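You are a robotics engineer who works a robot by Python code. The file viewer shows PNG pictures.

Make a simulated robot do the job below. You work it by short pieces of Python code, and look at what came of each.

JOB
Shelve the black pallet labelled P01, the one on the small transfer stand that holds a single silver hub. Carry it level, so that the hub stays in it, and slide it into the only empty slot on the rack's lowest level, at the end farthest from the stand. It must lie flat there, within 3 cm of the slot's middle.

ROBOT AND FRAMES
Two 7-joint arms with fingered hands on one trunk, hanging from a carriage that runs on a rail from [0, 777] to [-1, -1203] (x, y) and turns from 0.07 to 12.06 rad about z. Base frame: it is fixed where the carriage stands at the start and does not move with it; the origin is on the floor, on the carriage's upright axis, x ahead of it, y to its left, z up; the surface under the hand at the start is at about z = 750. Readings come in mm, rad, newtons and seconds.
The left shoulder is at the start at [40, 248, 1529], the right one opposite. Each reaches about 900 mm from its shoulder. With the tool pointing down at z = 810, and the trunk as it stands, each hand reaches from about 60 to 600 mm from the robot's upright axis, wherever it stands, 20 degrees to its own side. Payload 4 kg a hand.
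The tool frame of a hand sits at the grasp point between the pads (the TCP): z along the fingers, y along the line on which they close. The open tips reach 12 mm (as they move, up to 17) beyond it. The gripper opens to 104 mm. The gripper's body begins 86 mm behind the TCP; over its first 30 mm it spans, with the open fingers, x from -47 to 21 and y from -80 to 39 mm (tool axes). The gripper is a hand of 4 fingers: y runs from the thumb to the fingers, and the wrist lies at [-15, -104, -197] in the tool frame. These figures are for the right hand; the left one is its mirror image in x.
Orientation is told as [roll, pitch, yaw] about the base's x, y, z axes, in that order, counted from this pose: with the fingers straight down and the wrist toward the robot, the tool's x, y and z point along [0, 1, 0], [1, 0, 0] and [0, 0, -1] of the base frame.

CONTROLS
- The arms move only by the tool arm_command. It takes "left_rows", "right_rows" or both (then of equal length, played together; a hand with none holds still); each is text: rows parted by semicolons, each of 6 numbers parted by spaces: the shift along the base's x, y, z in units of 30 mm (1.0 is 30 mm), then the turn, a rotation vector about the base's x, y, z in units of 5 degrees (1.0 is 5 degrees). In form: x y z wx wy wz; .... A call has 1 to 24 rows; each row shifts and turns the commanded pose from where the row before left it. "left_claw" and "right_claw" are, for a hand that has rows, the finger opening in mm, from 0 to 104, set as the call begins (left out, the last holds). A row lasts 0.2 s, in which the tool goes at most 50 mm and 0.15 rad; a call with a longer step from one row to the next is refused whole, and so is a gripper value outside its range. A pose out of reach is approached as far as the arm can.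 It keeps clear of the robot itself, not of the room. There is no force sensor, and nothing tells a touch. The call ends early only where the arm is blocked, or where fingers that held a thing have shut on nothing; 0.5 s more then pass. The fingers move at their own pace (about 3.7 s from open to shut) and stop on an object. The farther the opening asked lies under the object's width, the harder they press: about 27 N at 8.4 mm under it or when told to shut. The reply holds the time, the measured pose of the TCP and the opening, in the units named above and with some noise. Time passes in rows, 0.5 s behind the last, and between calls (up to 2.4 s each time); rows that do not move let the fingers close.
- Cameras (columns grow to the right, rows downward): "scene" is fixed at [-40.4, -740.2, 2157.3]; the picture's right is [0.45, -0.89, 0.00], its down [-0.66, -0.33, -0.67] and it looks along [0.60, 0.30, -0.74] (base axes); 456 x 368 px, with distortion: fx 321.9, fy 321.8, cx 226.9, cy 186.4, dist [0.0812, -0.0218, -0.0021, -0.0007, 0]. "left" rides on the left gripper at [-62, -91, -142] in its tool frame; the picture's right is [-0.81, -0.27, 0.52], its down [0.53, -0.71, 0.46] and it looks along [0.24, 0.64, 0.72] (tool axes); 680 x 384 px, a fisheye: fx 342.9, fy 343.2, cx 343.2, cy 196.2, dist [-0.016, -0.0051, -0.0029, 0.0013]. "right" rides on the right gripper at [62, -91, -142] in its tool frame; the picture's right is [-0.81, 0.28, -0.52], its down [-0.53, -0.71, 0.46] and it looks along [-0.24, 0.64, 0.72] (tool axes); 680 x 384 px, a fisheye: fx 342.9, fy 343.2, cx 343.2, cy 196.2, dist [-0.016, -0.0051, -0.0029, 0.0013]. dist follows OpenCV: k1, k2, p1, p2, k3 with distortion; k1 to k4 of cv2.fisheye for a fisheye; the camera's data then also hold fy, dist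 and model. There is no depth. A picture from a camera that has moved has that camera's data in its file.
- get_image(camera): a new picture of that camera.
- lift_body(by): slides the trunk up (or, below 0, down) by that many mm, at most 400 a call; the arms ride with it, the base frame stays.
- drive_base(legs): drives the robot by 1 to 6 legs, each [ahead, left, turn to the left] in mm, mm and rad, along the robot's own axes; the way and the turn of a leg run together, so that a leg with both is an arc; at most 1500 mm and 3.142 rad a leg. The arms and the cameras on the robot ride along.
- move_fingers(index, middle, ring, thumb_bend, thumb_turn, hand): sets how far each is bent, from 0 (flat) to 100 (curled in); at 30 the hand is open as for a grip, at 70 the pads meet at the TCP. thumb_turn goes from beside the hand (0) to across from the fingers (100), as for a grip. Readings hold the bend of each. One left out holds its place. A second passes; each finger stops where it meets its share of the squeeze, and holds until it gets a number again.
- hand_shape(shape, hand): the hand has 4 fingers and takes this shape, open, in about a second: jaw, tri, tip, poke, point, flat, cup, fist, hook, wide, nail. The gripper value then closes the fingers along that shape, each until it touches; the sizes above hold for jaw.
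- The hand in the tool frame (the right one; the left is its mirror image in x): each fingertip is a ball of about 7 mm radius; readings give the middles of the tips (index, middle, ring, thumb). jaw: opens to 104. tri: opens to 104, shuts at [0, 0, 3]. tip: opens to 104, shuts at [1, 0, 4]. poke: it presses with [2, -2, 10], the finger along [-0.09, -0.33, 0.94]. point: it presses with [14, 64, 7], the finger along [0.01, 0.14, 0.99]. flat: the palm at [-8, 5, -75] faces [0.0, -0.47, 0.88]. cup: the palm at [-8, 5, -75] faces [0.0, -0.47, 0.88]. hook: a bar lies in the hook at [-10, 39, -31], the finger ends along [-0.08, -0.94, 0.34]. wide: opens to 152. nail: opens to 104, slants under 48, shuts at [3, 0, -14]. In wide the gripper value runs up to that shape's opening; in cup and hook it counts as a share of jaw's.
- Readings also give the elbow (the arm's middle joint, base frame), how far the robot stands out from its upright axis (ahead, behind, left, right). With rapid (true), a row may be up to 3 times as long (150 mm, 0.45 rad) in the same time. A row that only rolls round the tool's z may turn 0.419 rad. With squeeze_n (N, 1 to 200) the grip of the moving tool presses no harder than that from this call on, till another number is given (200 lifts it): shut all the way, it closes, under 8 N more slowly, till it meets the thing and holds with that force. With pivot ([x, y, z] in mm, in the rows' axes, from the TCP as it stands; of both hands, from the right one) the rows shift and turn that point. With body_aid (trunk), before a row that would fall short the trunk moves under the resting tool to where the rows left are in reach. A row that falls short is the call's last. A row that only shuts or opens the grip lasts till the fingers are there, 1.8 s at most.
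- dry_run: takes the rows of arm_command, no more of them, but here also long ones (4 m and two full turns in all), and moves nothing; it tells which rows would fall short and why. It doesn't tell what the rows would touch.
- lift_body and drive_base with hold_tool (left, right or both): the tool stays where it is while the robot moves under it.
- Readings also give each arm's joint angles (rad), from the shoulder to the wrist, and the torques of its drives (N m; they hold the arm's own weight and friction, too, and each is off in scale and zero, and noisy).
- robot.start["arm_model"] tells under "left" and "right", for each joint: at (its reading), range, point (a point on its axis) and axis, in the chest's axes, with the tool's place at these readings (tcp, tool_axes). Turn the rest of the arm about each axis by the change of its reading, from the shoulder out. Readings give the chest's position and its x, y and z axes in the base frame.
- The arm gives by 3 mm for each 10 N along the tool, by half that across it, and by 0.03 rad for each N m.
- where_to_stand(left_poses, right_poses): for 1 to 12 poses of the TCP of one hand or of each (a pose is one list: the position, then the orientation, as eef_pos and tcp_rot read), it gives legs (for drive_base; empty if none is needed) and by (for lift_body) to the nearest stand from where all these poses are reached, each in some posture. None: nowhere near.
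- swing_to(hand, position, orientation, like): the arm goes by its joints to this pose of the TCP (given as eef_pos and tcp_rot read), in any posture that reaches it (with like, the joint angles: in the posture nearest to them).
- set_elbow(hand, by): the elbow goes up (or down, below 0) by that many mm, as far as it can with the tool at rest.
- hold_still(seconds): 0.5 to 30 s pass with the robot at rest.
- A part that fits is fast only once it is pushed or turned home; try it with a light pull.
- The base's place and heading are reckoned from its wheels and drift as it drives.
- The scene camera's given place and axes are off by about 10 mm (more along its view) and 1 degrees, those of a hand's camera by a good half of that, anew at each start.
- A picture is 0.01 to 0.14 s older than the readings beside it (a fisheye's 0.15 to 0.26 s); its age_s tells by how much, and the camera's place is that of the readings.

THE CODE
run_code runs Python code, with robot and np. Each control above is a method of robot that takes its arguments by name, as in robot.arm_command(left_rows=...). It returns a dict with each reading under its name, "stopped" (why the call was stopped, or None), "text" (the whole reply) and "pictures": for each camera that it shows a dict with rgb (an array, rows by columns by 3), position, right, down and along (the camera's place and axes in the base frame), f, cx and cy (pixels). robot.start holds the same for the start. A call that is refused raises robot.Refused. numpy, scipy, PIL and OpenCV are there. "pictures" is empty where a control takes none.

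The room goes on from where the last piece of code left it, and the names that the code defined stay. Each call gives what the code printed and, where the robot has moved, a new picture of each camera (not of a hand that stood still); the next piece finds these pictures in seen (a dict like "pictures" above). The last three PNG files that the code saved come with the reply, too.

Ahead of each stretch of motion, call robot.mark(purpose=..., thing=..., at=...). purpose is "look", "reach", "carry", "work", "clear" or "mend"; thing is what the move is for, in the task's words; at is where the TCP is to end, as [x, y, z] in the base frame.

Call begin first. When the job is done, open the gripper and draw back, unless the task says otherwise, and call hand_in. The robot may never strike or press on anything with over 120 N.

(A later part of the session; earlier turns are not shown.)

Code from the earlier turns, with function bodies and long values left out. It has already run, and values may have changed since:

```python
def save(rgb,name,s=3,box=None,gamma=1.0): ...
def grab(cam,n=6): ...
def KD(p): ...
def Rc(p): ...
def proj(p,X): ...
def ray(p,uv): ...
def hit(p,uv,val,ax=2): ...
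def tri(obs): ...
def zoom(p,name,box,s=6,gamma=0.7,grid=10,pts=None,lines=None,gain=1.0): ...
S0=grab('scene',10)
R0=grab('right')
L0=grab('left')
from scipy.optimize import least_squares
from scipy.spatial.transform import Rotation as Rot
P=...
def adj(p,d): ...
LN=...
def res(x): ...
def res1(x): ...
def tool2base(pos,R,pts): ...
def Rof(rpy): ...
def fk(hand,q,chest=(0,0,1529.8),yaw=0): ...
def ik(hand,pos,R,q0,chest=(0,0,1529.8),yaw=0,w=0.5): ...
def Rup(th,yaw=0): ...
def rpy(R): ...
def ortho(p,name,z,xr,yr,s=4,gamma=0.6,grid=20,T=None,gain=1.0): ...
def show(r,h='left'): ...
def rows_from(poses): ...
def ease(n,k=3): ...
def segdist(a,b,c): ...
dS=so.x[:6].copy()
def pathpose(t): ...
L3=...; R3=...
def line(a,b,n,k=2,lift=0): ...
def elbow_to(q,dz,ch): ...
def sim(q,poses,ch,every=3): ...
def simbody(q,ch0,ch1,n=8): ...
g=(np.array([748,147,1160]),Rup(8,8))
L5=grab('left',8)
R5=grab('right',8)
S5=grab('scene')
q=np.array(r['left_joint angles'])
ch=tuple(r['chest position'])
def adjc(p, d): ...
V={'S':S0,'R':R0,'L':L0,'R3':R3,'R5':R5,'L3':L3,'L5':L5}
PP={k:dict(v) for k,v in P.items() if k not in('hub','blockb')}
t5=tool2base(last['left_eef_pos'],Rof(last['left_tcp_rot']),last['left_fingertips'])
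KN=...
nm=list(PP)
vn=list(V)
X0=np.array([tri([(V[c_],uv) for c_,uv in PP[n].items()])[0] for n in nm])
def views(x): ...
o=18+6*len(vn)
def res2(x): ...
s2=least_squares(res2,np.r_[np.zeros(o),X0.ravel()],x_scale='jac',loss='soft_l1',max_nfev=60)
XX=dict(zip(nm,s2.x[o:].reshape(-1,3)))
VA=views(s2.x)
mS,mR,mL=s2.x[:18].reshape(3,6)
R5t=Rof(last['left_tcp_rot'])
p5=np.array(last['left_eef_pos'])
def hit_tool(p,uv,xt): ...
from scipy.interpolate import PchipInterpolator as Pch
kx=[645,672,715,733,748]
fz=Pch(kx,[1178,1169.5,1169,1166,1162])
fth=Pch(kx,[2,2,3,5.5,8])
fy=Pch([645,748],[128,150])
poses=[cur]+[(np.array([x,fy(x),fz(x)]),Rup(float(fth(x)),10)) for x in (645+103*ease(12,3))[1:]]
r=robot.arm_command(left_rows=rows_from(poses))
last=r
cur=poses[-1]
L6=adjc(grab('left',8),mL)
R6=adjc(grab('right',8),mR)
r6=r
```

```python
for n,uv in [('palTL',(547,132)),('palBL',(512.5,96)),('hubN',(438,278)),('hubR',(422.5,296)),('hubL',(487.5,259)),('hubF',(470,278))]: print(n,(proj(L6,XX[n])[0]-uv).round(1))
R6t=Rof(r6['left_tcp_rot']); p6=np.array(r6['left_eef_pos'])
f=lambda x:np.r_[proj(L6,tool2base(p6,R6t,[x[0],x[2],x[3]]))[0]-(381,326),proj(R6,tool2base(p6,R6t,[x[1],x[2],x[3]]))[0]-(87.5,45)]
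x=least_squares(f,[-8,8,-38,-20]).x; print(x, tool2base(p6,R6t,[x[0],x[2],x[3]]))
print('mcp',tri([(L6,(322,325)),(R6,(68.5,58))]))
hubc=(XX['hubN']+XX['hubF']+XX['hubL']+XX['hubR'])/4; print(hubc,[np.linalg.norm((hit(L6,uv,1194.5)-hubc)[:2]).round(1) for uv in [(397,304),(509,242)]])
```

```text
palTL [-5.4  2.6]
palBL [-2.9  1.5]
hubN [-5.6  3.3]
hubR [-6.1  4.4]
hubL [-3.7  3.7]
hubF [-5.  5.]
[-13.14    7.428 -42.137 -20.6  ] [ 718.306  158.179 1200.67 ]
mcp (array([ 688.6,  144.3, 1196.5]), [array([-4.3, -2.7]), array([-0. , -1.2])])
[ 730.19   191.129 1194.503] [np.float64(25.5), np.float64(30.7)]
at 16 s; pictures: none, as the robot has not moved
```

```python
r=robot.arm_command(left_rows='0 0 0 0 0 0',left_claw=0); show(r); last=r; r7=r
L7=adjc(grab('left',8),mL);R7=adjc(grab('right',8),mR)
zoom(L7,'a.png',(200,0,680,384),s=3,grid=20,gamma=0.55)
zoom(R7,'b.png',(0,0,190,160),s=6,grid=10,gamma=0.55)
```

```text
t 18.7 stopped None
  eef_pos [745.7, 150.2, 1159.3]
  tcp_rot [-3.078, 1.442, 0.24]
  opening 16.3
  bend [64.0, 64.0, 64.0, 61.0, 100.0]
  fingertips [[-5.2, 15.2, 3.7], [10.7, 16.1, 4.5], [28.0, 15.2, 0.9], [0.1, -18.9, 3.8]]
  joint angles [0.524, 0.201, -0.546, 0.881, -0.55, -0.483, -1.979]
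  joint torques [20.74, -0.81, 1.98, 9.34, -0.64, 1.19, 0.07]
  elbow [223.5, 177.4, 1364.3]
  base [-1.9, -119.3, -0.0] chest [-0.3, -122.5, 1628.9] right [535.0, -251.9, 1399.7]
at 19 s; pictures: scene, left, a.png, b.png
```

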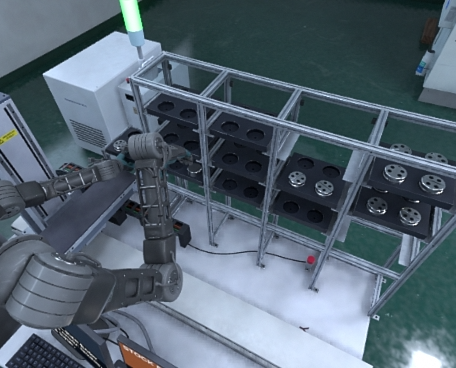

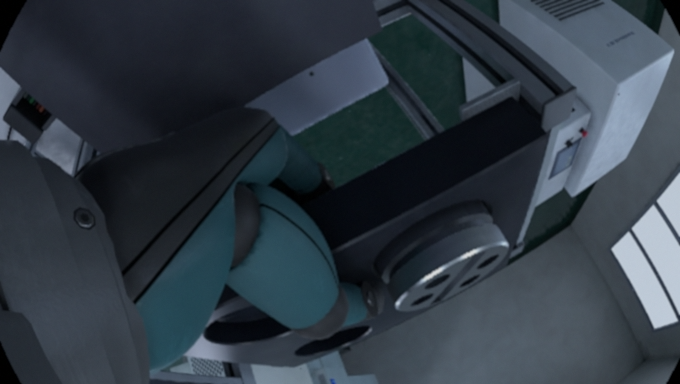

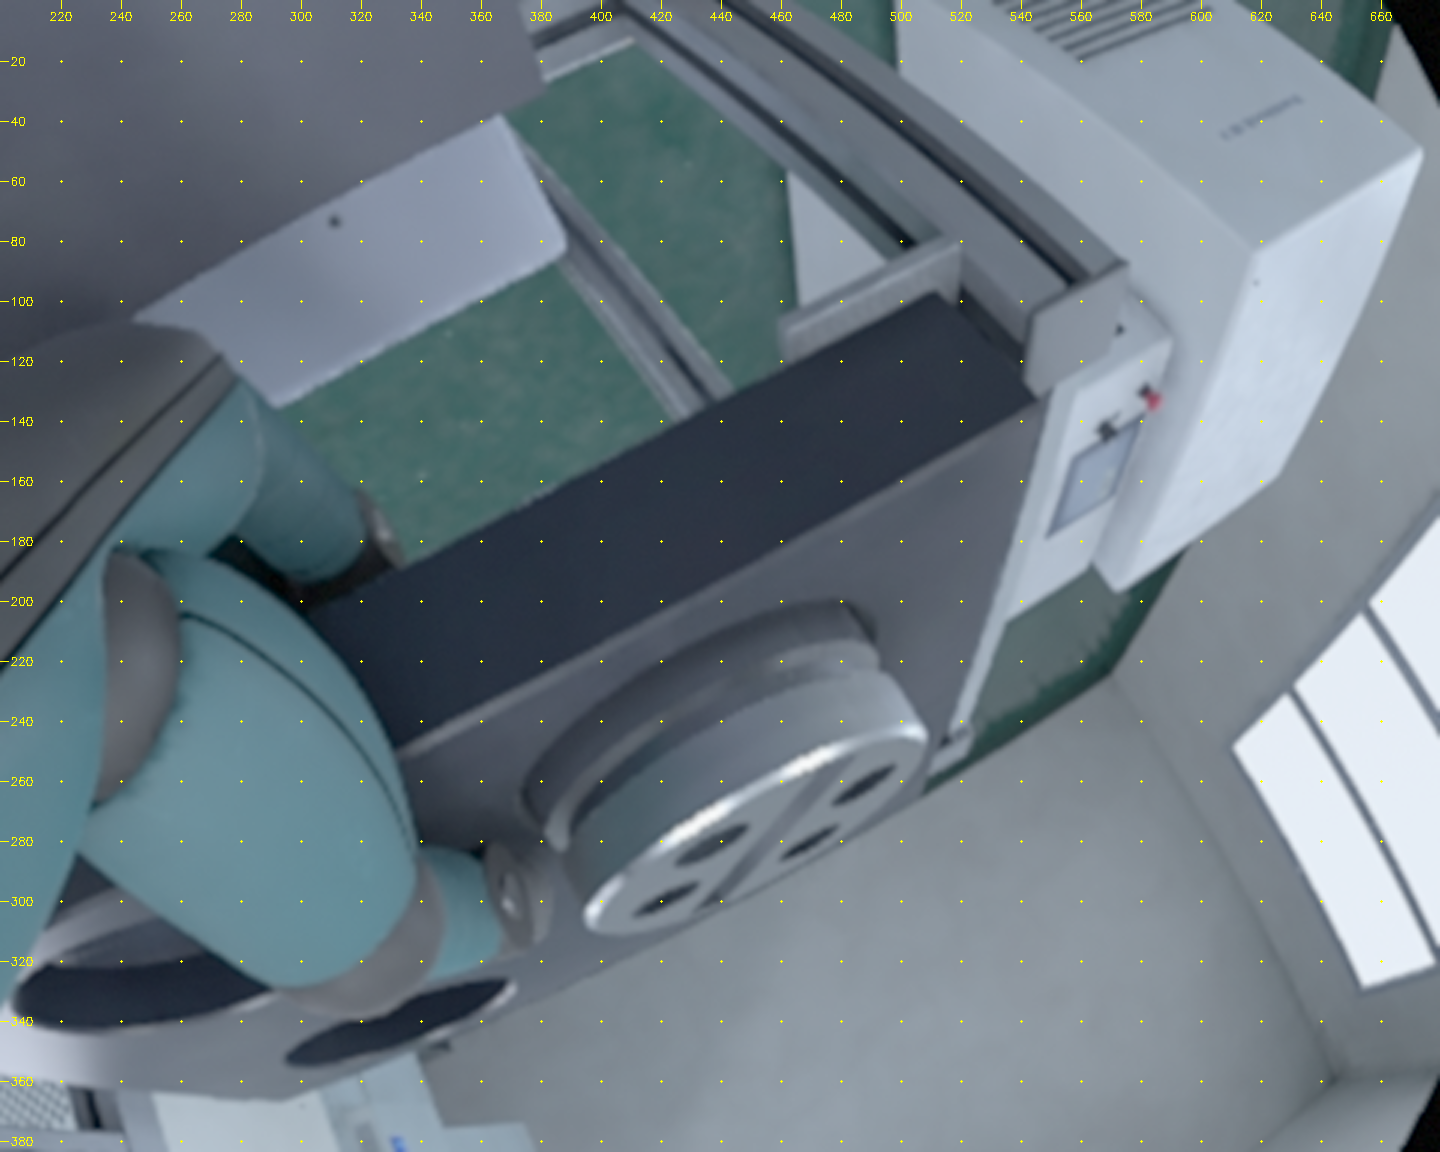

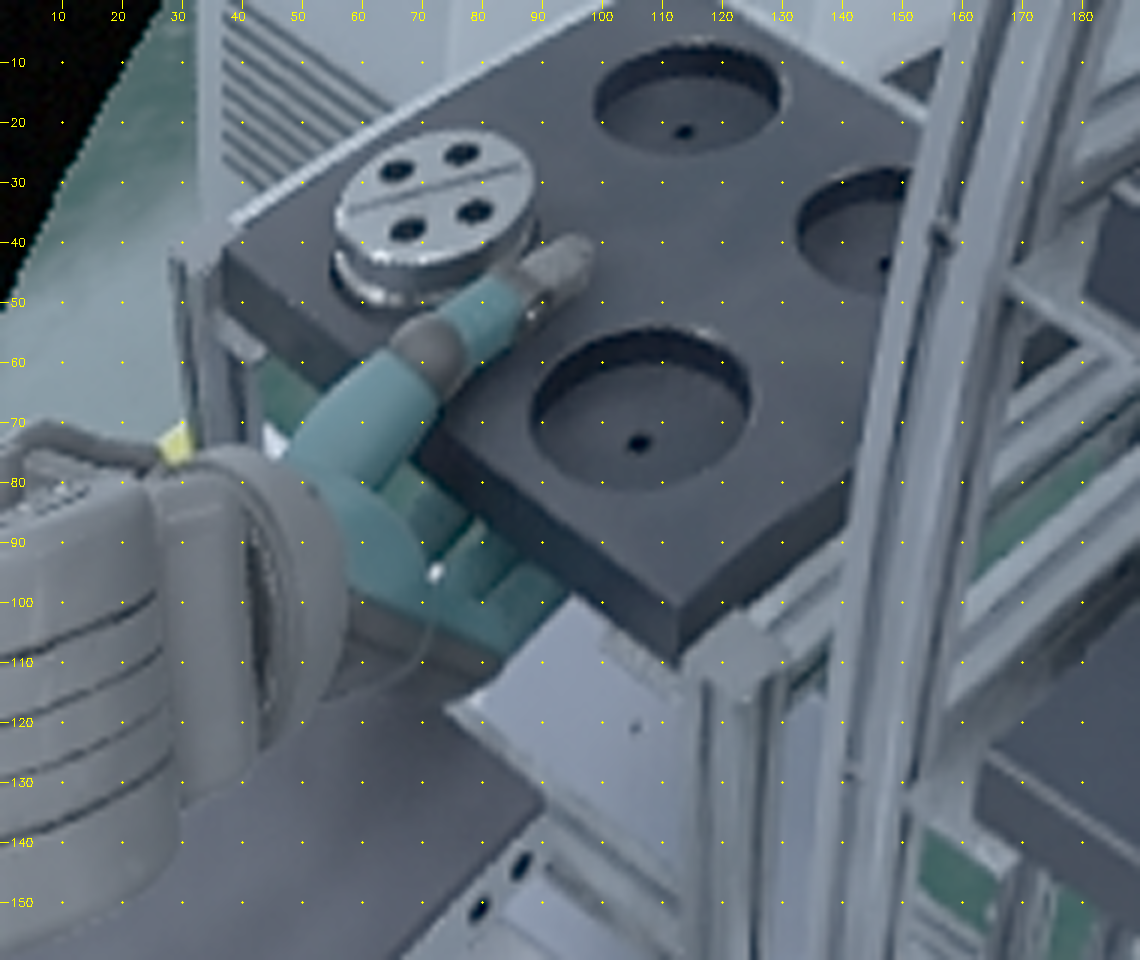

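```python
robot.mark(purpose="carry",thing="pallet P01 with its hub, to the empty lowest slot",at=[746,-912,1184])
poses=line(cur,(cur[0]+[-2,0,20],cur[1]),6)
r=robot.arm_command(left_rows=rows_from(poses)); show(r); last=r; cur=poses[-1]; r8=r
L8=adjc(grab('left',8),mL);R8=adjc(grab('right',8),mR)
zoom(L8,'a.png',(200,0,680,384),s=3,grid=20,gamma=0.55)
zoom(R8,'b.png',(0,0,190,160),s=6,grid=10,gamma=0.55)
```

```text
t 20.3 stopped None
  eef_pos [745.3, 147.7, 1180.3]
  tcp_rot [3.121, 1.44, 0.155]
  opening 16.6
  bend [61.0, 63.0, 66.0, 61.0, 100.0]
  fingertips [[0.1, 17.1, 3.1], [10.7, 16.1, 4.5], [26.7, 13.3, 0.5], [-2.1, -17.0, 1.8]]
  joint angles [0.504, 0.243, -0.562, 0.993, -0.447, -0.543, -2.049]
  joint torques [23.47, 3.45, 5.4, 11.32, -1.66, 0.87, -0.04]
  elbow [220.6, 188.5, 1362.1]
  base [-1.9, -119.3, -0.0] chest [-0.5, -122.9, 1628.9] right [535.5, -252.7, 1399.0]
at 20 s; pictures: scene, left, a.png, b.png
```

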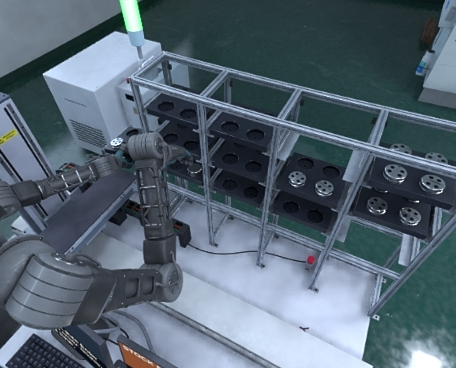

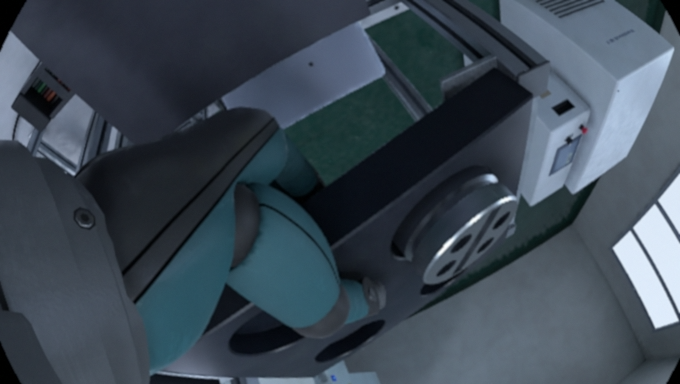

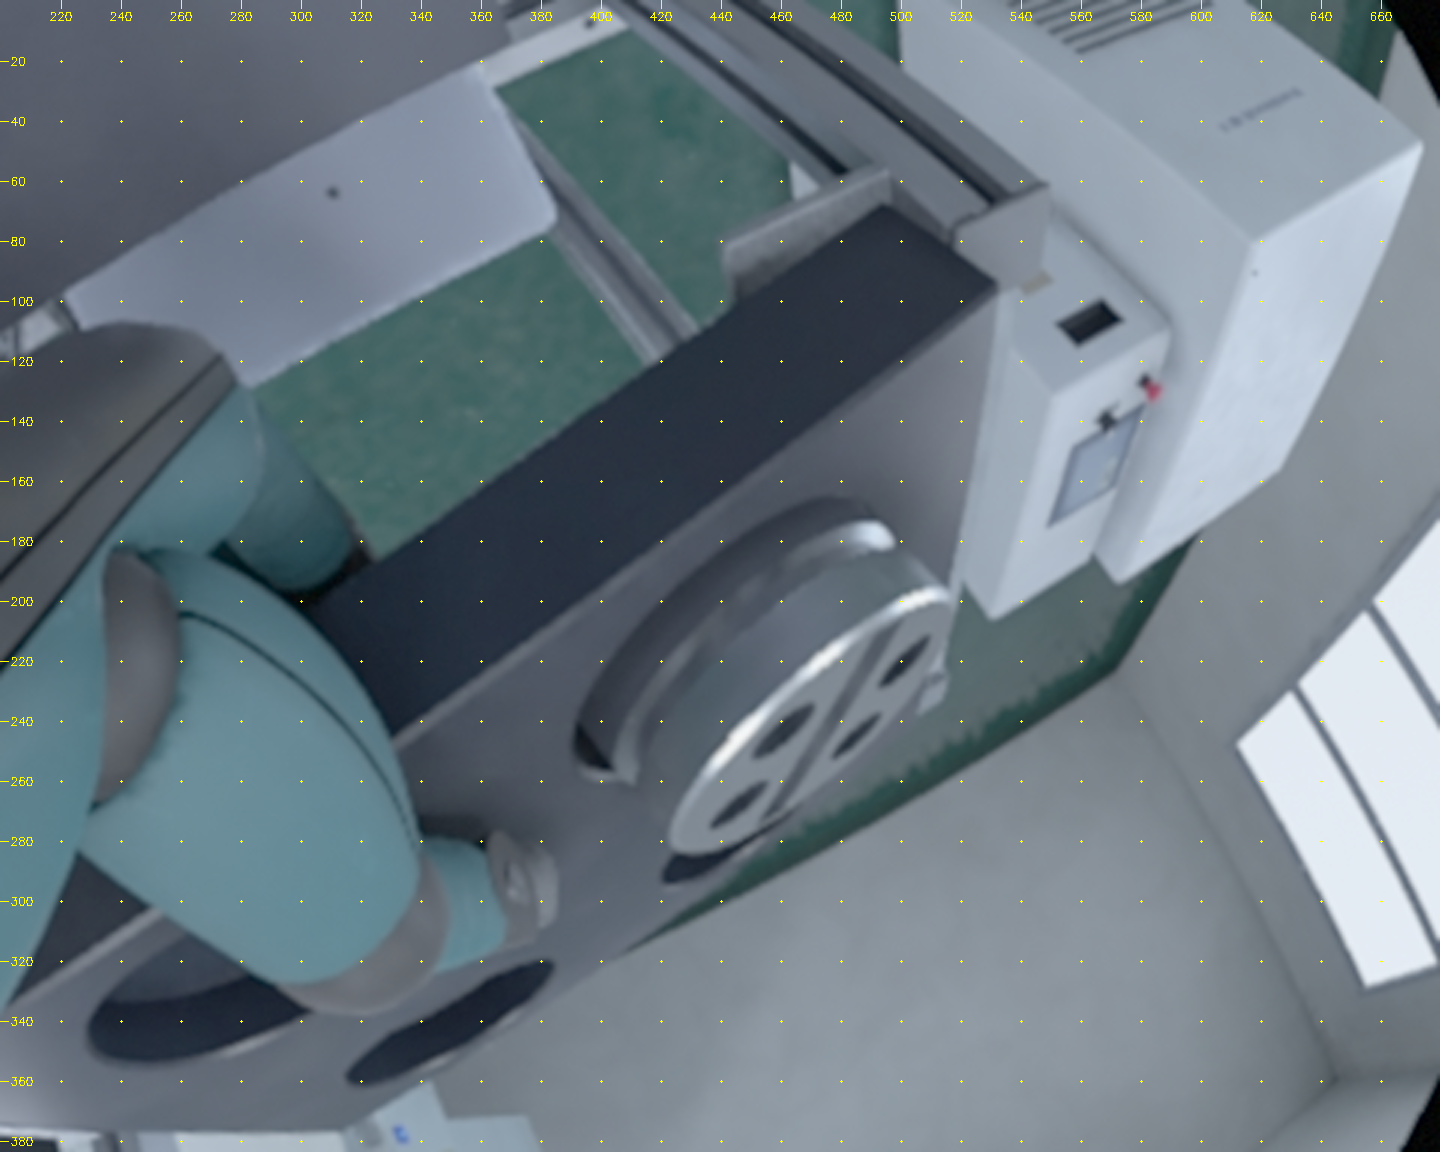

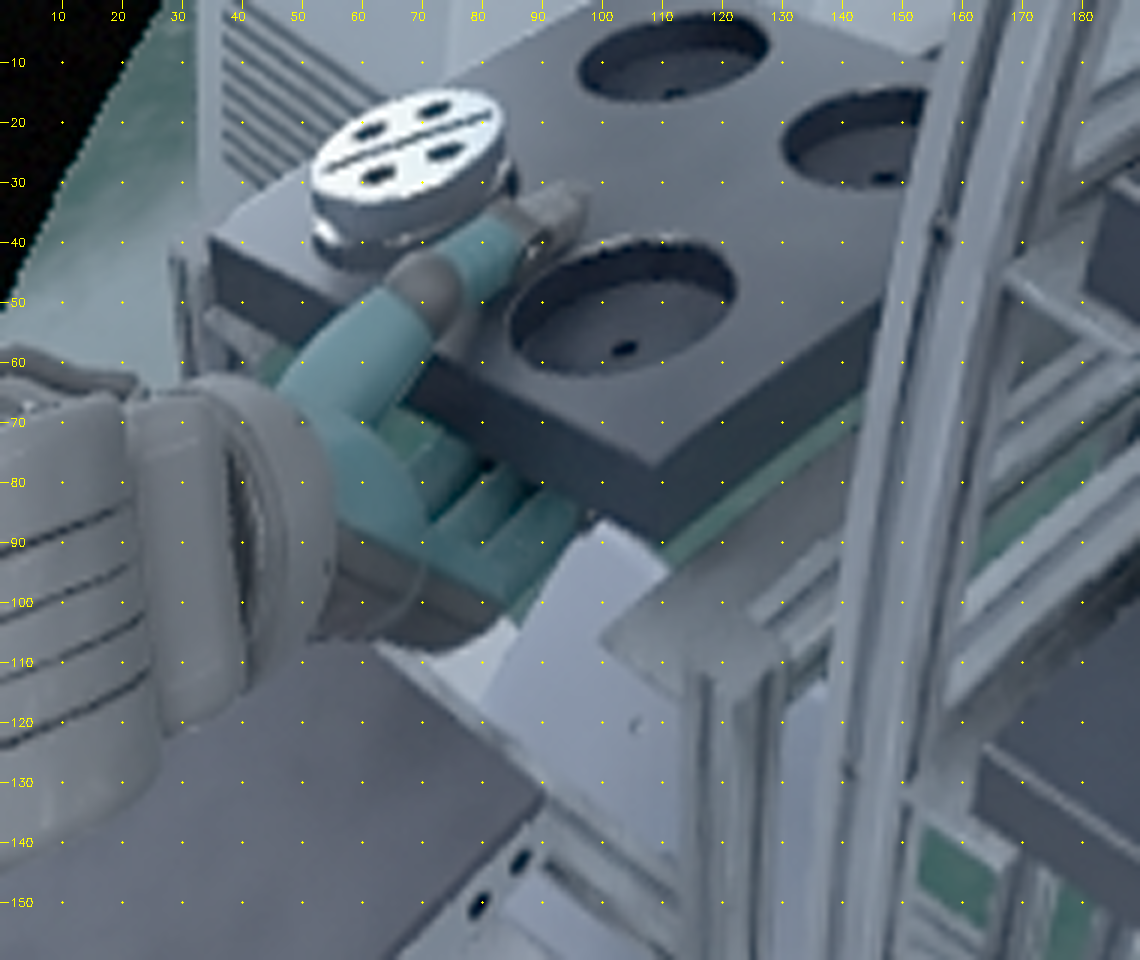

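```python
C0=np.array([779.5,145.4,1150.])
M={n:XX[n]-C0 for n in ['palTL','palBL','palTR','palBR','nrhole','frhole','flhole','hubN','hubR','hubL','hubF']}
def fitpal(obs,x0=None,ref=None):
    def f(x):
        R=Rot.from_rotvec(x[3:]).as_matrix(); r=[]
        for p,n,uv in obs: r+=list((proj(p,x[:3]+R@M[n])[0]-uv)*np.linalg.norm(p['position']-x[:3])/343)
        return np.array(r)
    s=least_squares(f,np.r_[C0 if x0 is None else x0,0,0,0],x_scale=[1,1,1,.01,.01,.01],loss='soft_l1')
    R=Rot.from_rotvec(s.x[3:]).as_matrix()
    print('centre',s.x[:3].round(1),'rot deg',np.degrees(s.x[3:]).round(1),'res',np.abs(s.fun).max().round(1))
    print(' bottom corners NL NR FL FR',[(s.x[:3]+R@[a,b,0]).round().tolist() for a in(-88,88) for b in(102,-102)])
    return s.x[:3],R
o8=[(R8,'palTL',(34.5,39)),(R8,'palBL',(36,50)),(R8,'palTR',(109,77)),(R8,'nrhole',(103.7,57.7)),(R8,'frhole',(147,29.2)),(R8,'flhole',(112.3,15.3)),(L8,'palTL',(532-4,94.5+2.5)),(L8,'palBL',(494.5-3,68+1.5))]
h8=[(R8,'hubN',(62.8,28.7)),(R8,'hubR',(74,24.6)),(R8,'hubL',(61.3,21.5)),(R8,'hubF',(72.2,17.8)),(L8,'hubN',(461.5-5.6,243+3.3)),(L8,'hubR',(445.5-6,267.5+4.4)),(L8,'hubL',(501.5-3.7,219.5+3.7)),(L8,'hubF',(485.5-5,244.5+5))]
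fitpal(o8); P8=fitpal(o8+h8)
def jac(q,ch):
    p,R,_=fk('left',q,ch); J=np.zeros((6,7))
    for i in range(7):
        d=np.array(q,float); d[i]+=1e-5; p2,R2,_=fk('left',d,ch); J[:3,i]=(p2-p)/1e-2; J[3:,i]=Rot.from_matrix(R2@R.T).as_rotvec()/1e-5
    return J
def wrench(r,r0):
    J=jac(r['left_joint angles'],r['chest position']); dt=np.array(r['left_joint torques'])-r0['left_joint torques']
    W=1/np.array([.3,.25,.15,.15,.06,.06,.05])
    w=np.linalg.lstsq(J.T*W[:,None],dt*W,rcond=None)[0]; print('on hand F,M',-w.round(2),'res',(J.T@w-dt).round(2))
wrench(r7,r6); wrench(r8,r6)
print(jac(r8['left_joint angles'],r8['chest position']).round(2))
```

```text
centre [ 779.3  150.1 1169.2] rot deg [-10.3   0.1   0.1] res 1.1
 bottom corners NL NR FL FR [[691.0, 250.0, 1151.0], [691.0, 50.0, 1188.0], [867.0, 251.0, 1151.0], [867.0, 50.0, 1187.0]]
centre [ 779.5  150.8 1169. ] rot deg [-10.3   0.    0. ] res 1.0
 bottom corners NL NR FL FR [[691.0, 251.0, 1151.0], [692.0, 50.0, 1187.0], [867.0, 251.0, 1151.0], [868.0, 51.0, 1187.0]]
on hand F,M [-7.3   2.85 -0.48 -0.11  0.64 -0.49] res [-0.09 -0.1   0.09 -0.   -0.    0.   -0.01]
on hand F,M [  3.38  -4.05 -12.48   0.16   0.32   0.45] res [ 0.39  0.42 -0.34  0.    0.01 -0.01  0.03]
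[[ 0.45 -0.01  0.09  0.13 -0.03  0.08 -0.01]
 [ 0.    0.73  0.39 -0.3  -0.03 -0.18  0.03]
 [ 0.7   0.02  0.16  0.45 -0.11  0.09 -0.01]
 [ 0.    0.88 -0.47 -0.37 -0.93 -0.35 -0.86]
 [-1.    0.   -0.24 -0.82  0.3  -0.53 -0.15]
 [ 0.    0.48  0.85 -0.44  0.22 -0.77  0.49]]
at 20 s; pictures: none, as the robot has not moved
```

```python
o7=[(R7,'palTL',(38,41)),(R7,'palBL',(37,52)),(R7,'palTR',(113,100)),(R7,'nrhole',(106.2,73.5)),(R7,'flhole',(113.8,21.6)),(L7,'palTL',(546.5-4,133+2.5)),(L7,'palBL',(511-3,97+1.5)),
(R7,'hubN',(68,38)),(R7,'hubR',(79,35)),(R7,'hubL',(65.8,28.2)),(R7,'hubF',(76.7,25.2)),(L7,'hubN',(437-5.6,281+3.3)),(L7,'hubR',(421.5-6,299.5+4.4)),(L7,'hubL',(487.5-3.7,261.5+3.7)),(L7,'hubF',(469.5-5,280.5+5))]
P7=fitpal(o7)
for Pq,rr,Rv,uv in ((P7,r7,R7,(94.5,42.5)),(P8,r8,R8,(93.5,34))):
    tips=tool2base(rr['left_eef_pos'],Rof(rr['left_tcp_rot']),rr['left_fingertips'])
    print('tips in pallet frame',((tips-Pq[0])@Pq[1]).round(1).tolist())
    d=ray(Rv,uv)@Pq[1]; o_=(Rv['position']-Pq[0])@Pq[1]; print(' thumb seen',(o_+d*(28.5-o_[2])/d[2]).round(1))
def Rg(th,yaw,rho):
    a=np.array([np.cos(np.radians(yaw)),np.sin(np.radians(yaw)),0]); return Rot.from_rotvec(a*np.radians(rho)).as_matrix()@Rup(th,yaw)
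q=np.array(last['left_joint angles']); ch=tuple(last['chest position'])
g0=(np.array([748,150,1161.]),cur[1]); g2=(np.array([753,161,1161.]),Rg(10,10,20))
sim(q,line(cur,g0,3)+line(g0,g2,6)[1:]+line(g2,(np.array([550,110,1200]),g2[1]),9)[1:],ch,3)
for n_,pt in [('thumb',(0,-17.5,3.5)),('ip rad',(-13,-28,-20)),('idx',(-6,22,4)),('mid',(10.7,17,4.5)),('ring',(27.5,11,.5)),('palm uln',(40,3,-76)),('palm uln2',(40,-15,-86)),('knuckle',(42,41,-80)),('back',(42,25,-100)),('wrist',(15,-104,-197)),('cam',(-62,-91,-142))]: print(n_,tool2base(*g2,pt).round())
```

```text
centre [ 779.   144.9 1150.3] rot deg [-0.4 -0.1 -0. ] res 0.9
 bottom corners NL NR FL FR [[691.0, 247.0, 1150.0], [691.0, 43.0, 1151.0], [867.0, 247.0, 1150.0], [867.0, 43.0, 1151.0]]
tips in pallet frame [[-28.7, 11.5, -5.4], [-25.0, -3.9, -6.5], [-25.6, -21.6, -6.3], [-31.9, 5.1, 28.3]]
 thumb seen [-28.4   9.5  28.5]
tips in pallet frame [[-29.0, -1.3, -5.6], [-25.9, -11.6, -6.2], [-27.4, -28.3, -6.9], [-35.1, -6.1, 27.7]]
 thumb seen [-32.1  -2.3  28.5]
   [ 746.  150. 1182.] [ 0.51  0.24 -0.56  0.98 -0.47 -0.53 -2.03] 0.0 [ 217.  187. 1363.] mast 93.0
   [ 748.  150. 1161.] [ 0.53  0.2  -0.54  0.87 -0.57 -0.46 -1.96] 0.0 [ 224.  174. 1365.] mast 103.0
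   [ 750.  156. 1161.] [ 0.56  0.18 -0.58  0.8  -0.72 -0.52 -1.95] 0.0 [ 232.  168. 1370.] mast 109.0
   [ 753.  161. 1161.] [ 0.6   0.16 -0.63  0.71 -0.85 -0.58 -1.93] 0.0 [ 242.  160. 1376.] mast 114.0
   [ 695.  146. 1172.] [ 0.38  0.27 -0.62  1.12 -0.74 -0.74 -2.08] 0.0 [ 181.  195. 1344.] mast 102.0
   [ 608.  125. 1189.] [ 0.14  0.36 -0.63  1.52 -0.74 -0.91 -2.13] 0.0 [ 108.  224. 1326.] mast 122.0
   [ 550.  110. 1200.] [ 0.    0.41 -0.64  1.72 -0.79 -1.01 -2.13] 0.0 [  65.  237. 1324.] mast 149.0
thumb [ 754.  155. 1178.]
ip rad [ 728.  161. 1188.]
idx [ 758.  175. 1143.]
mid [ 761.  158. 1142.]
ring [ 759.  140. 1141.]
palm uln [ 685.  117. 1132.]
palm uln2 [ 674.  109. 1147.]
knuckle [ 686.  128. 1096.]
back [ 665.  120. 1107.]
wrist [ 551.   87. 1220.]
cam [ 593.  169. 1243.]
at 20 s; pictures: none, as the robot has not moved
```

```python
robot.mark(purpose="mend",thing="pallet P01, tilted in the grip: back onto the stand to grip anew",at=[748,151,1161])
poses=line(cur,(np.array([748,151,1161.]),cur[1]),7)
r=robot.arm_command(left_rows=rows_from(poses)); show(r); last=r; cur=poses[-1]; r9=r
L9=adjc(grab('left',8),mL);R9=adjc(grab('right',8),mR)
zoom(L9,'a.png',(200,0,680,384),s=3,grid=20,gamma=0.55)
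zoom(R9,'b.png',(0,0,190,160),s=6,grid=10,gamma=0.55)
wrench(r9,r6)
```

```text
t 22.2 stopped None
  eef_pos [747.8, 149.7, 1160.6]
  tcp_rot [-3.116, 1.439, 0.202]
  opening 16.7
  bend [62.0, 63.0, 63.0, 62.0, 100.0]
  fingertips [[-1.8, 16.1, 4.1], [10.5, 16.9, 4.4], [28.4, 15.2, 0.9], [3.9, -18.1, 1.7]]
  joint angles [0.525, 0.206, -0.552, 0.881, -0.546, -0.478, -1.972]
  joint torques [22.85, 0.94, 3.69, 10.17, -1.2, 0.8, 0.21]
  elbow [226.8, 179.7, 1367.1]
  base [-1.9, -119.3, -0.0] chest [-0.5, -122.7, 1629.0] right [535.6, -252.4, 1398.9]
on hand F,M [-6.69  0.88 -3.27 -0.35  1.28 -0.96] res [ 0.14  0.15 -0.14  0.    0.01 -0.    0.01]
at 22 s; pictures: scene, left, a.png, b.png
```

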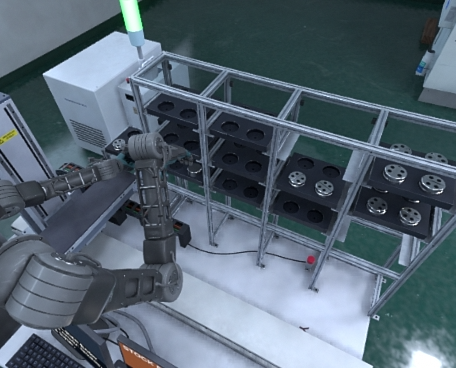

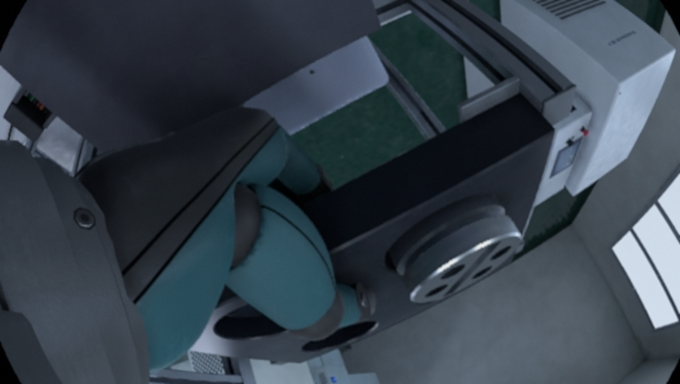

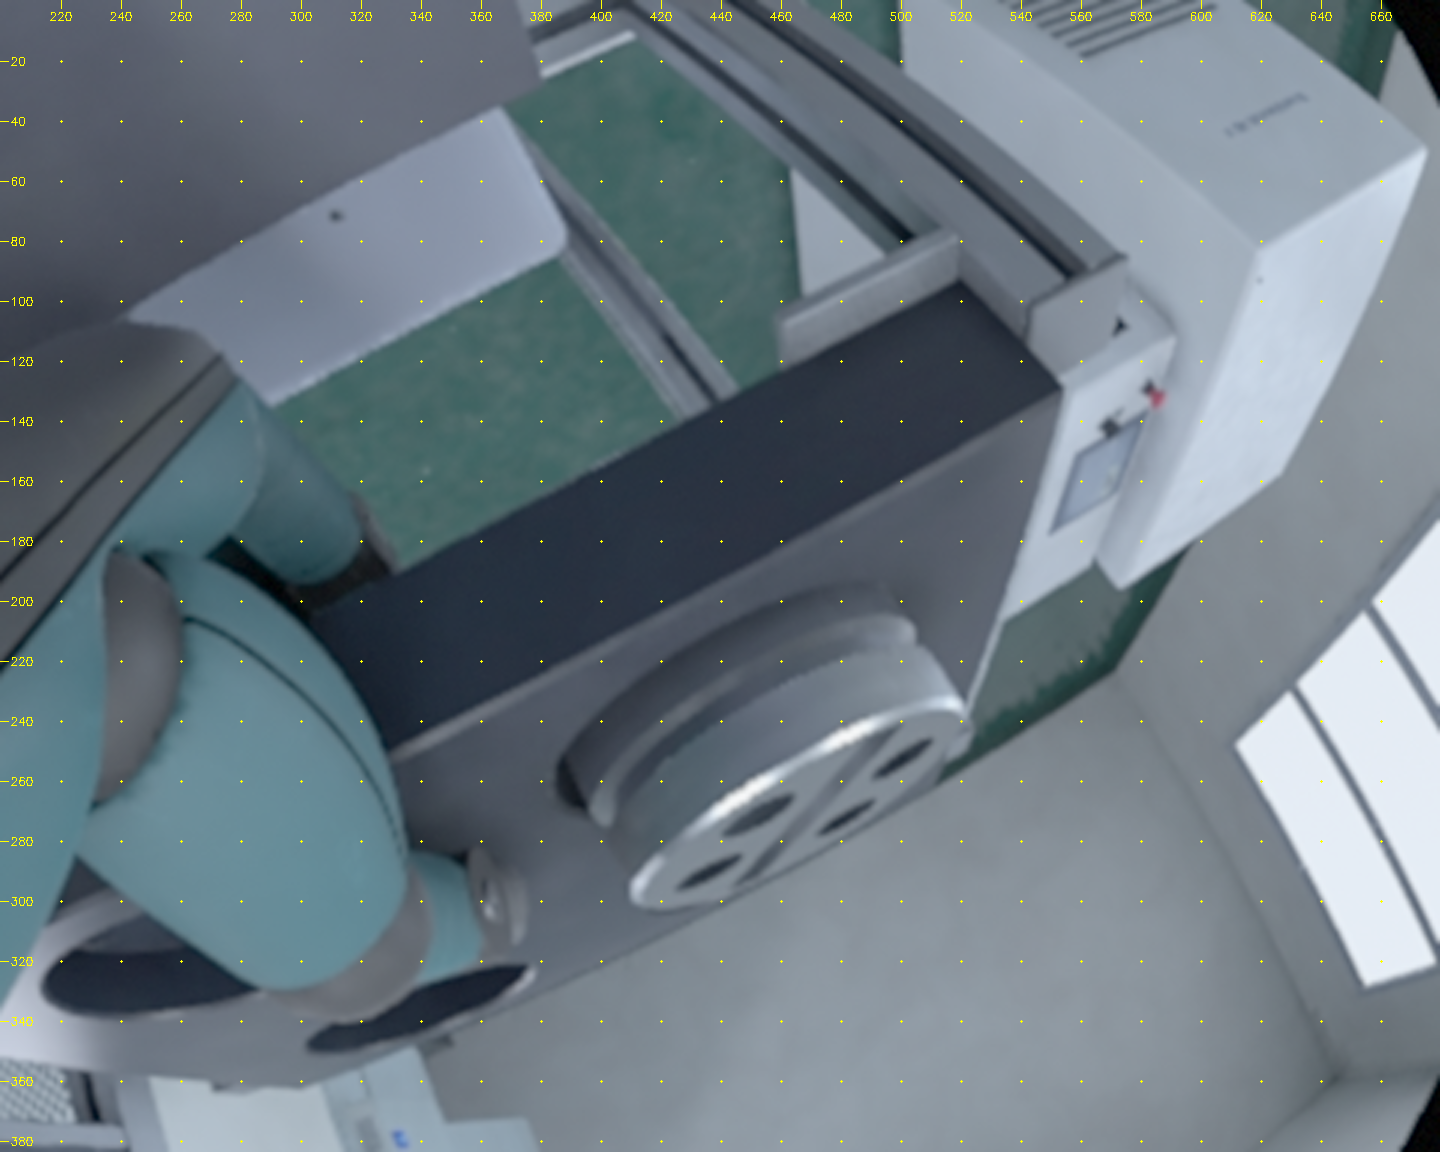

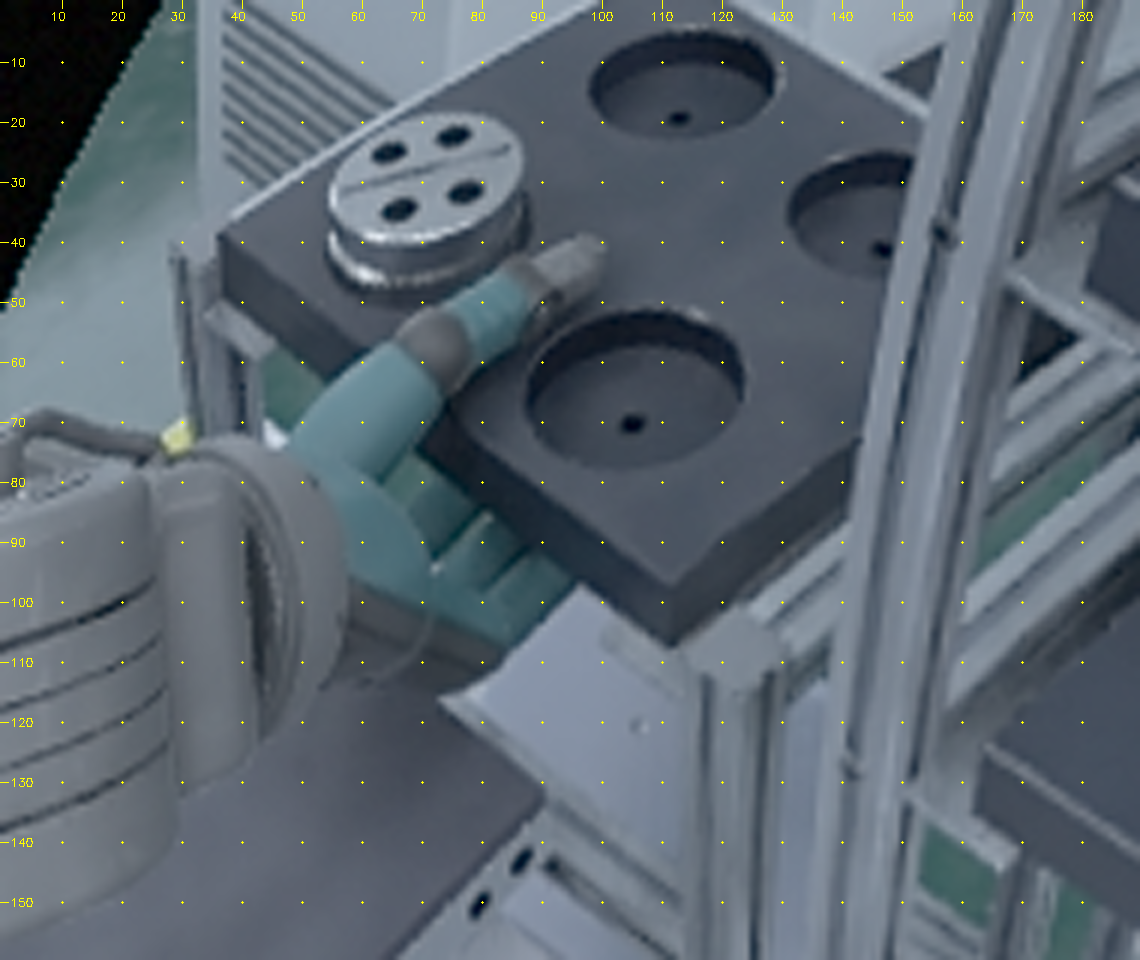

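```python
o9=[(R9,'palTL',(36.7,38.5)),(R9,'palBL',(36.5,49.5)),(R9,'palTR',(111.3,96.7)),(R9,'palBR',(111.3,107.7)),(R9,'nrhole',(105.1,70.3)),(R9,'flhole',(113,19.4)),(R9,'frhole',(147,41)),(L9,'palTL',(554-4,129+2.5)),(L9,'palBL',(519.5-3,93+1.5))]
h9=[(R9,'hubN',(66.2,34.6)),(R9,'hubR',(77.2,31.6)),(R9,'hubL',(64.4,25)),(R9,'hubF',(75.4,22.2)),(L9,'hubN',(452.5-5.6,271.5+3.3)),(L9,'hubR',(436-6,290+4.4)),(L9,'hubL',(500.5-3.7,252.5+3.7)),(L9,'hubF',(481.5-5,272+5))]
P9=fitpal(o9); fitpal(o9+h9)
print('hub',np.mean([tri([(h9[i][0],h9[i][2]),(h9[i+4][0],h9[i+4][2])])[0] for i in range(4)],0))
R9t=Rof(r9['left_tcp_rot']); p9=np.array(r9['left_eef_pos'])
sil=[(L9,u) for u in [(295,204),(315,228),(329,258),(335,285),(255,305),(275,319),(290,327)]]+[(R9,u) for u in [(62,80),(68,73),(73.5,65),(48,72),(55,63.5),(65,57)]]
def f(x):
    A=tool2base(p9,R9t,[x[0],x[1],-85]);B=tool2base(p9,R9t,[x[2],x[3],-50]); r=[]
    for p,uv in sil:
        d=ray(p,uv); n=np.cross(d,B-A); n/=np.linalg.norm(n); dist=abs(n@(A-p['position']))
        t=np.linalg.lstsq(np.c_[B-A,-d],p['position']-A,rcond=None)[0][0]
        r.append(dist-(x[4]+(x[5]-x[4])*t))
    return r
s=least_squares(f,[0,-30,0,-35,14,11]); print(s.x.round(1),np.round(s.fun,1))
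print('edge in tool',[((P9[0]+P9[1]@[-88,yy,21.3])-p9)@R9t for yy in (-10,)])
```

```text
centre [ 782.7  151.6 1150.2] rot deg [-0.7 -0.4 -0.1] res 1.3
 bottom corners NL NR FL FR [[695.0, 254.0, 1148.0], [694.0, 50.0, 1151.0], [871.0, 253.0, 1150.0], [870.0, 49.0, 1152.0]]
centre [ 782.3  151.2 1150.9] rot deg [-0.8 -0.4 -0.2] res 1.7
 bottom corners NL NR FL FR [[695.0, 253.0, 1149.0], [694.0, 50.0, 1152.0], [871.0, 253.0, 1150.0], [870.0, 49.0, 1153.0]]
hub [ 732.825  198.05  1194.875]
[-11.3 -27.9  -2.3 -37.6  14.3  10.3] [-0.9  1.5  1.8 -0.1  1.1  0.8 -0.1 -0.8  0.2 -0.7 -1.5  0.9 -2. ]
edge in tool [array([ -1.905, -17.425, -51.89 ])]
at 22 s; pictures: none, as the robot has not moved
```

```python
def yline(obs):
    A=[];b=[]
    for p,uv in obs:
        d=ray(p,uv); n=np.array([d[2],-d[0]]); n/=np.linalg.norm(n); A.append(n); b.append(n@p['position'][[0,2]])
    return np.linalg.lstsq(np.array(A),np.array(b),rcond=None)[0].round(1)
print('stand bar far top edge',hit(VA['R3'],(100,102),708,0),hit(VA['R5'],(100,141),708,0),hit(VA['R'],(165,143),708,0),yline([(VA['R3'],(100,102)),(VA['R5'],(100,141))]))
print('rack bar',hit(VA['R3'],(148,123),686,0),hit(VA['R5'],(143.5,166),686,0),tri([(VA['R3'],(148,123)),(VA['R5'],(143.5,166))]), hit(VA['R3'],(170,126),706,0),hit(VA['R5'],(170,172),706,0))
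g2=(np.array([759,165,1161.]),Rg(8,10,22))
for n_,pt in [('thumb',(0,-17.5,3.5)),('ip rad',(-13,-28,-20)),('ip rad low',(-13,-21,-20)),('idx',(-6,23,4)),('mid',(10.7,16.5,4.5)),('ring',(27.5,10,.5)),('palm',(8,5,-75)),('palm uln',(40,3,-76)),('palm uln2',(40,-15,-86)),('meta axis',(-5,-34.5,-62)),('knuckle',(42,41,-80)),('back',(42,25,-100)),('back box',(47,39,-100)),('wrist',(15,-104,-197)),('cam',(-62,-91,-142))]: print(n_,tool2base(*g2,pt).round())
poses=[cur]*4+line(cur,g2,8)[1:]
print(robot.dry_run(left_rows=rows_from(poses))['text'])
sim(np.array(last['left_joint angles']),poses,ch,4)
```

```text
stand bar far top edge [ 708.      88.106 1024.273] [ 708.      91.571 1020.429] [ 708.      73.109 1037.776] [ 698.4 1039.5]
rack bar [ 686.     -28.27  1087.347] [ 686.     -28.937 1086.027] (array([ 681.7,  -31.5, 1093.9]), [array([0.2, 0. ]), array([-0.2, -0. ])]) [ 706.     -51.378 1081.477] [ 706.     -67.15  1082.658]
thumb [ 761.  159. 1178.]
ip rad [ 735.  164. 1189.]
ip rad low [ 736.  166. 1183.]
idx [ 764.  180. 1143.]
mid [ 766.  162. 1142.]
ring [ 765.  144. 1142.]
palm [ 687.  151. 1144.]
palm uln [ 691.  120. 1133.]
palm uln2 [ 680.  112. 1149.]
meta axis [ 695.  149. 1187.]
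knuckle [ 690.  133. 1097.]
back [ 669.  124. 1109.]
back box [ 671.  125. 1095.]
wrist [ 560.   87. 1225.]
cam [ 603.  169. 1249.]
every row is in reach
left fingertips at the last pose, as now bent (base frame): [[763.0, 172.0, 1147.0], [765.0, 162.0, 1142.0], [765.0, 145.0, 1136.0], [760.0, 154.0, 1176.0]]
   [ 748.  151. 1161.] [ 0.53  0.2  -0.55  0.87 -0.57 -0.46 -1.95] 0.0 [ 224.  175. 1365.] mast 102.0
   [ 749.  152. 1161.] [ 0.53  0.2  -0.55  0.86 -0.58 -0.47 -1.96] 0.0 [ 225.  174. 1366.] mast 103.0
   [ 755.  160. 1161.] [ 0.6   0.17 -0.61  0.75 -0.72 -0.55 -1.99] 0.0 [ 241.  164. 1376.] mast 111.0
   [ 759.  165. 1161.] [ 0.64  0.15 -0.64  0.66 -0.79 -0.59 -1.99] 0.0 [ 252.  156. 1383.] mast 117.0
at 22 s; pictures: scene
```

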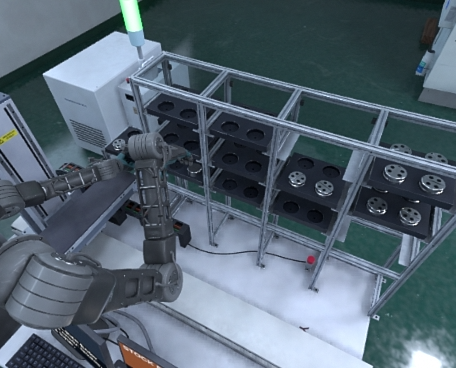

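```python
g2=(np.array([759,164,1162.]),Rg(8,10,21))
robot.mark(purpose="mend",thing="pallet P01: grip anew with the fingers under its weight",at=g2[0].tolist())
poses=[cur]*4+line(cur,g2,8)[1:]
r=robot.arm_command(left_rows=rows_from(poses),left_claw=42); show(r); last=r; cur=poses[-1]; r10=r
print(np.degrees(Rot.from_matrix(Rof(r['left_tcp_rot'])@cur[1].T).as_rotvec()))
L10=adjc(grab('left',8),mL);R10=adjc(grab('right',8),mR)
zoom(L10,'a.png',(200,0,680,384),s=3,grid=20,gamma=0.55)
zoom(R10,'b.png',(0,0,190,160),s=6,grid=10,gamma=0.55)
```

```text
t 26.3 stopped None
  eef_pos [757.5, 163.9, 1161.3]
  tcp_rot [-1.927, 1.182, 1.372]
  opening 43.7
  bend [54.0, 54.0, 53.0, 52.0, 100.0]
  fingertips [[-6.2, 27.5, 4.4], [11.7, 28.2, 4.3], [26.6, 28.6, 0.2], [0.3, -30.3, 3.3]]
  joint angles [0.625, 0.155, -0.642, 0.693, -0.777, -0.604, -1.993]
  joint torques [17.53, 0.4, 2.08, 6.24, -0.46, -0.03, 0.02]
  elbow [249.1, 159.2, 1379.8]
  base [-1.9, -119.3, -0.0] chest [-0.0, -122.5, 1629.0] right [536.6, -252.1, 1399.0]
[-0.165 -0.153  0.468]
at 26 s; pictures: scene, left, a.png, b.png
```

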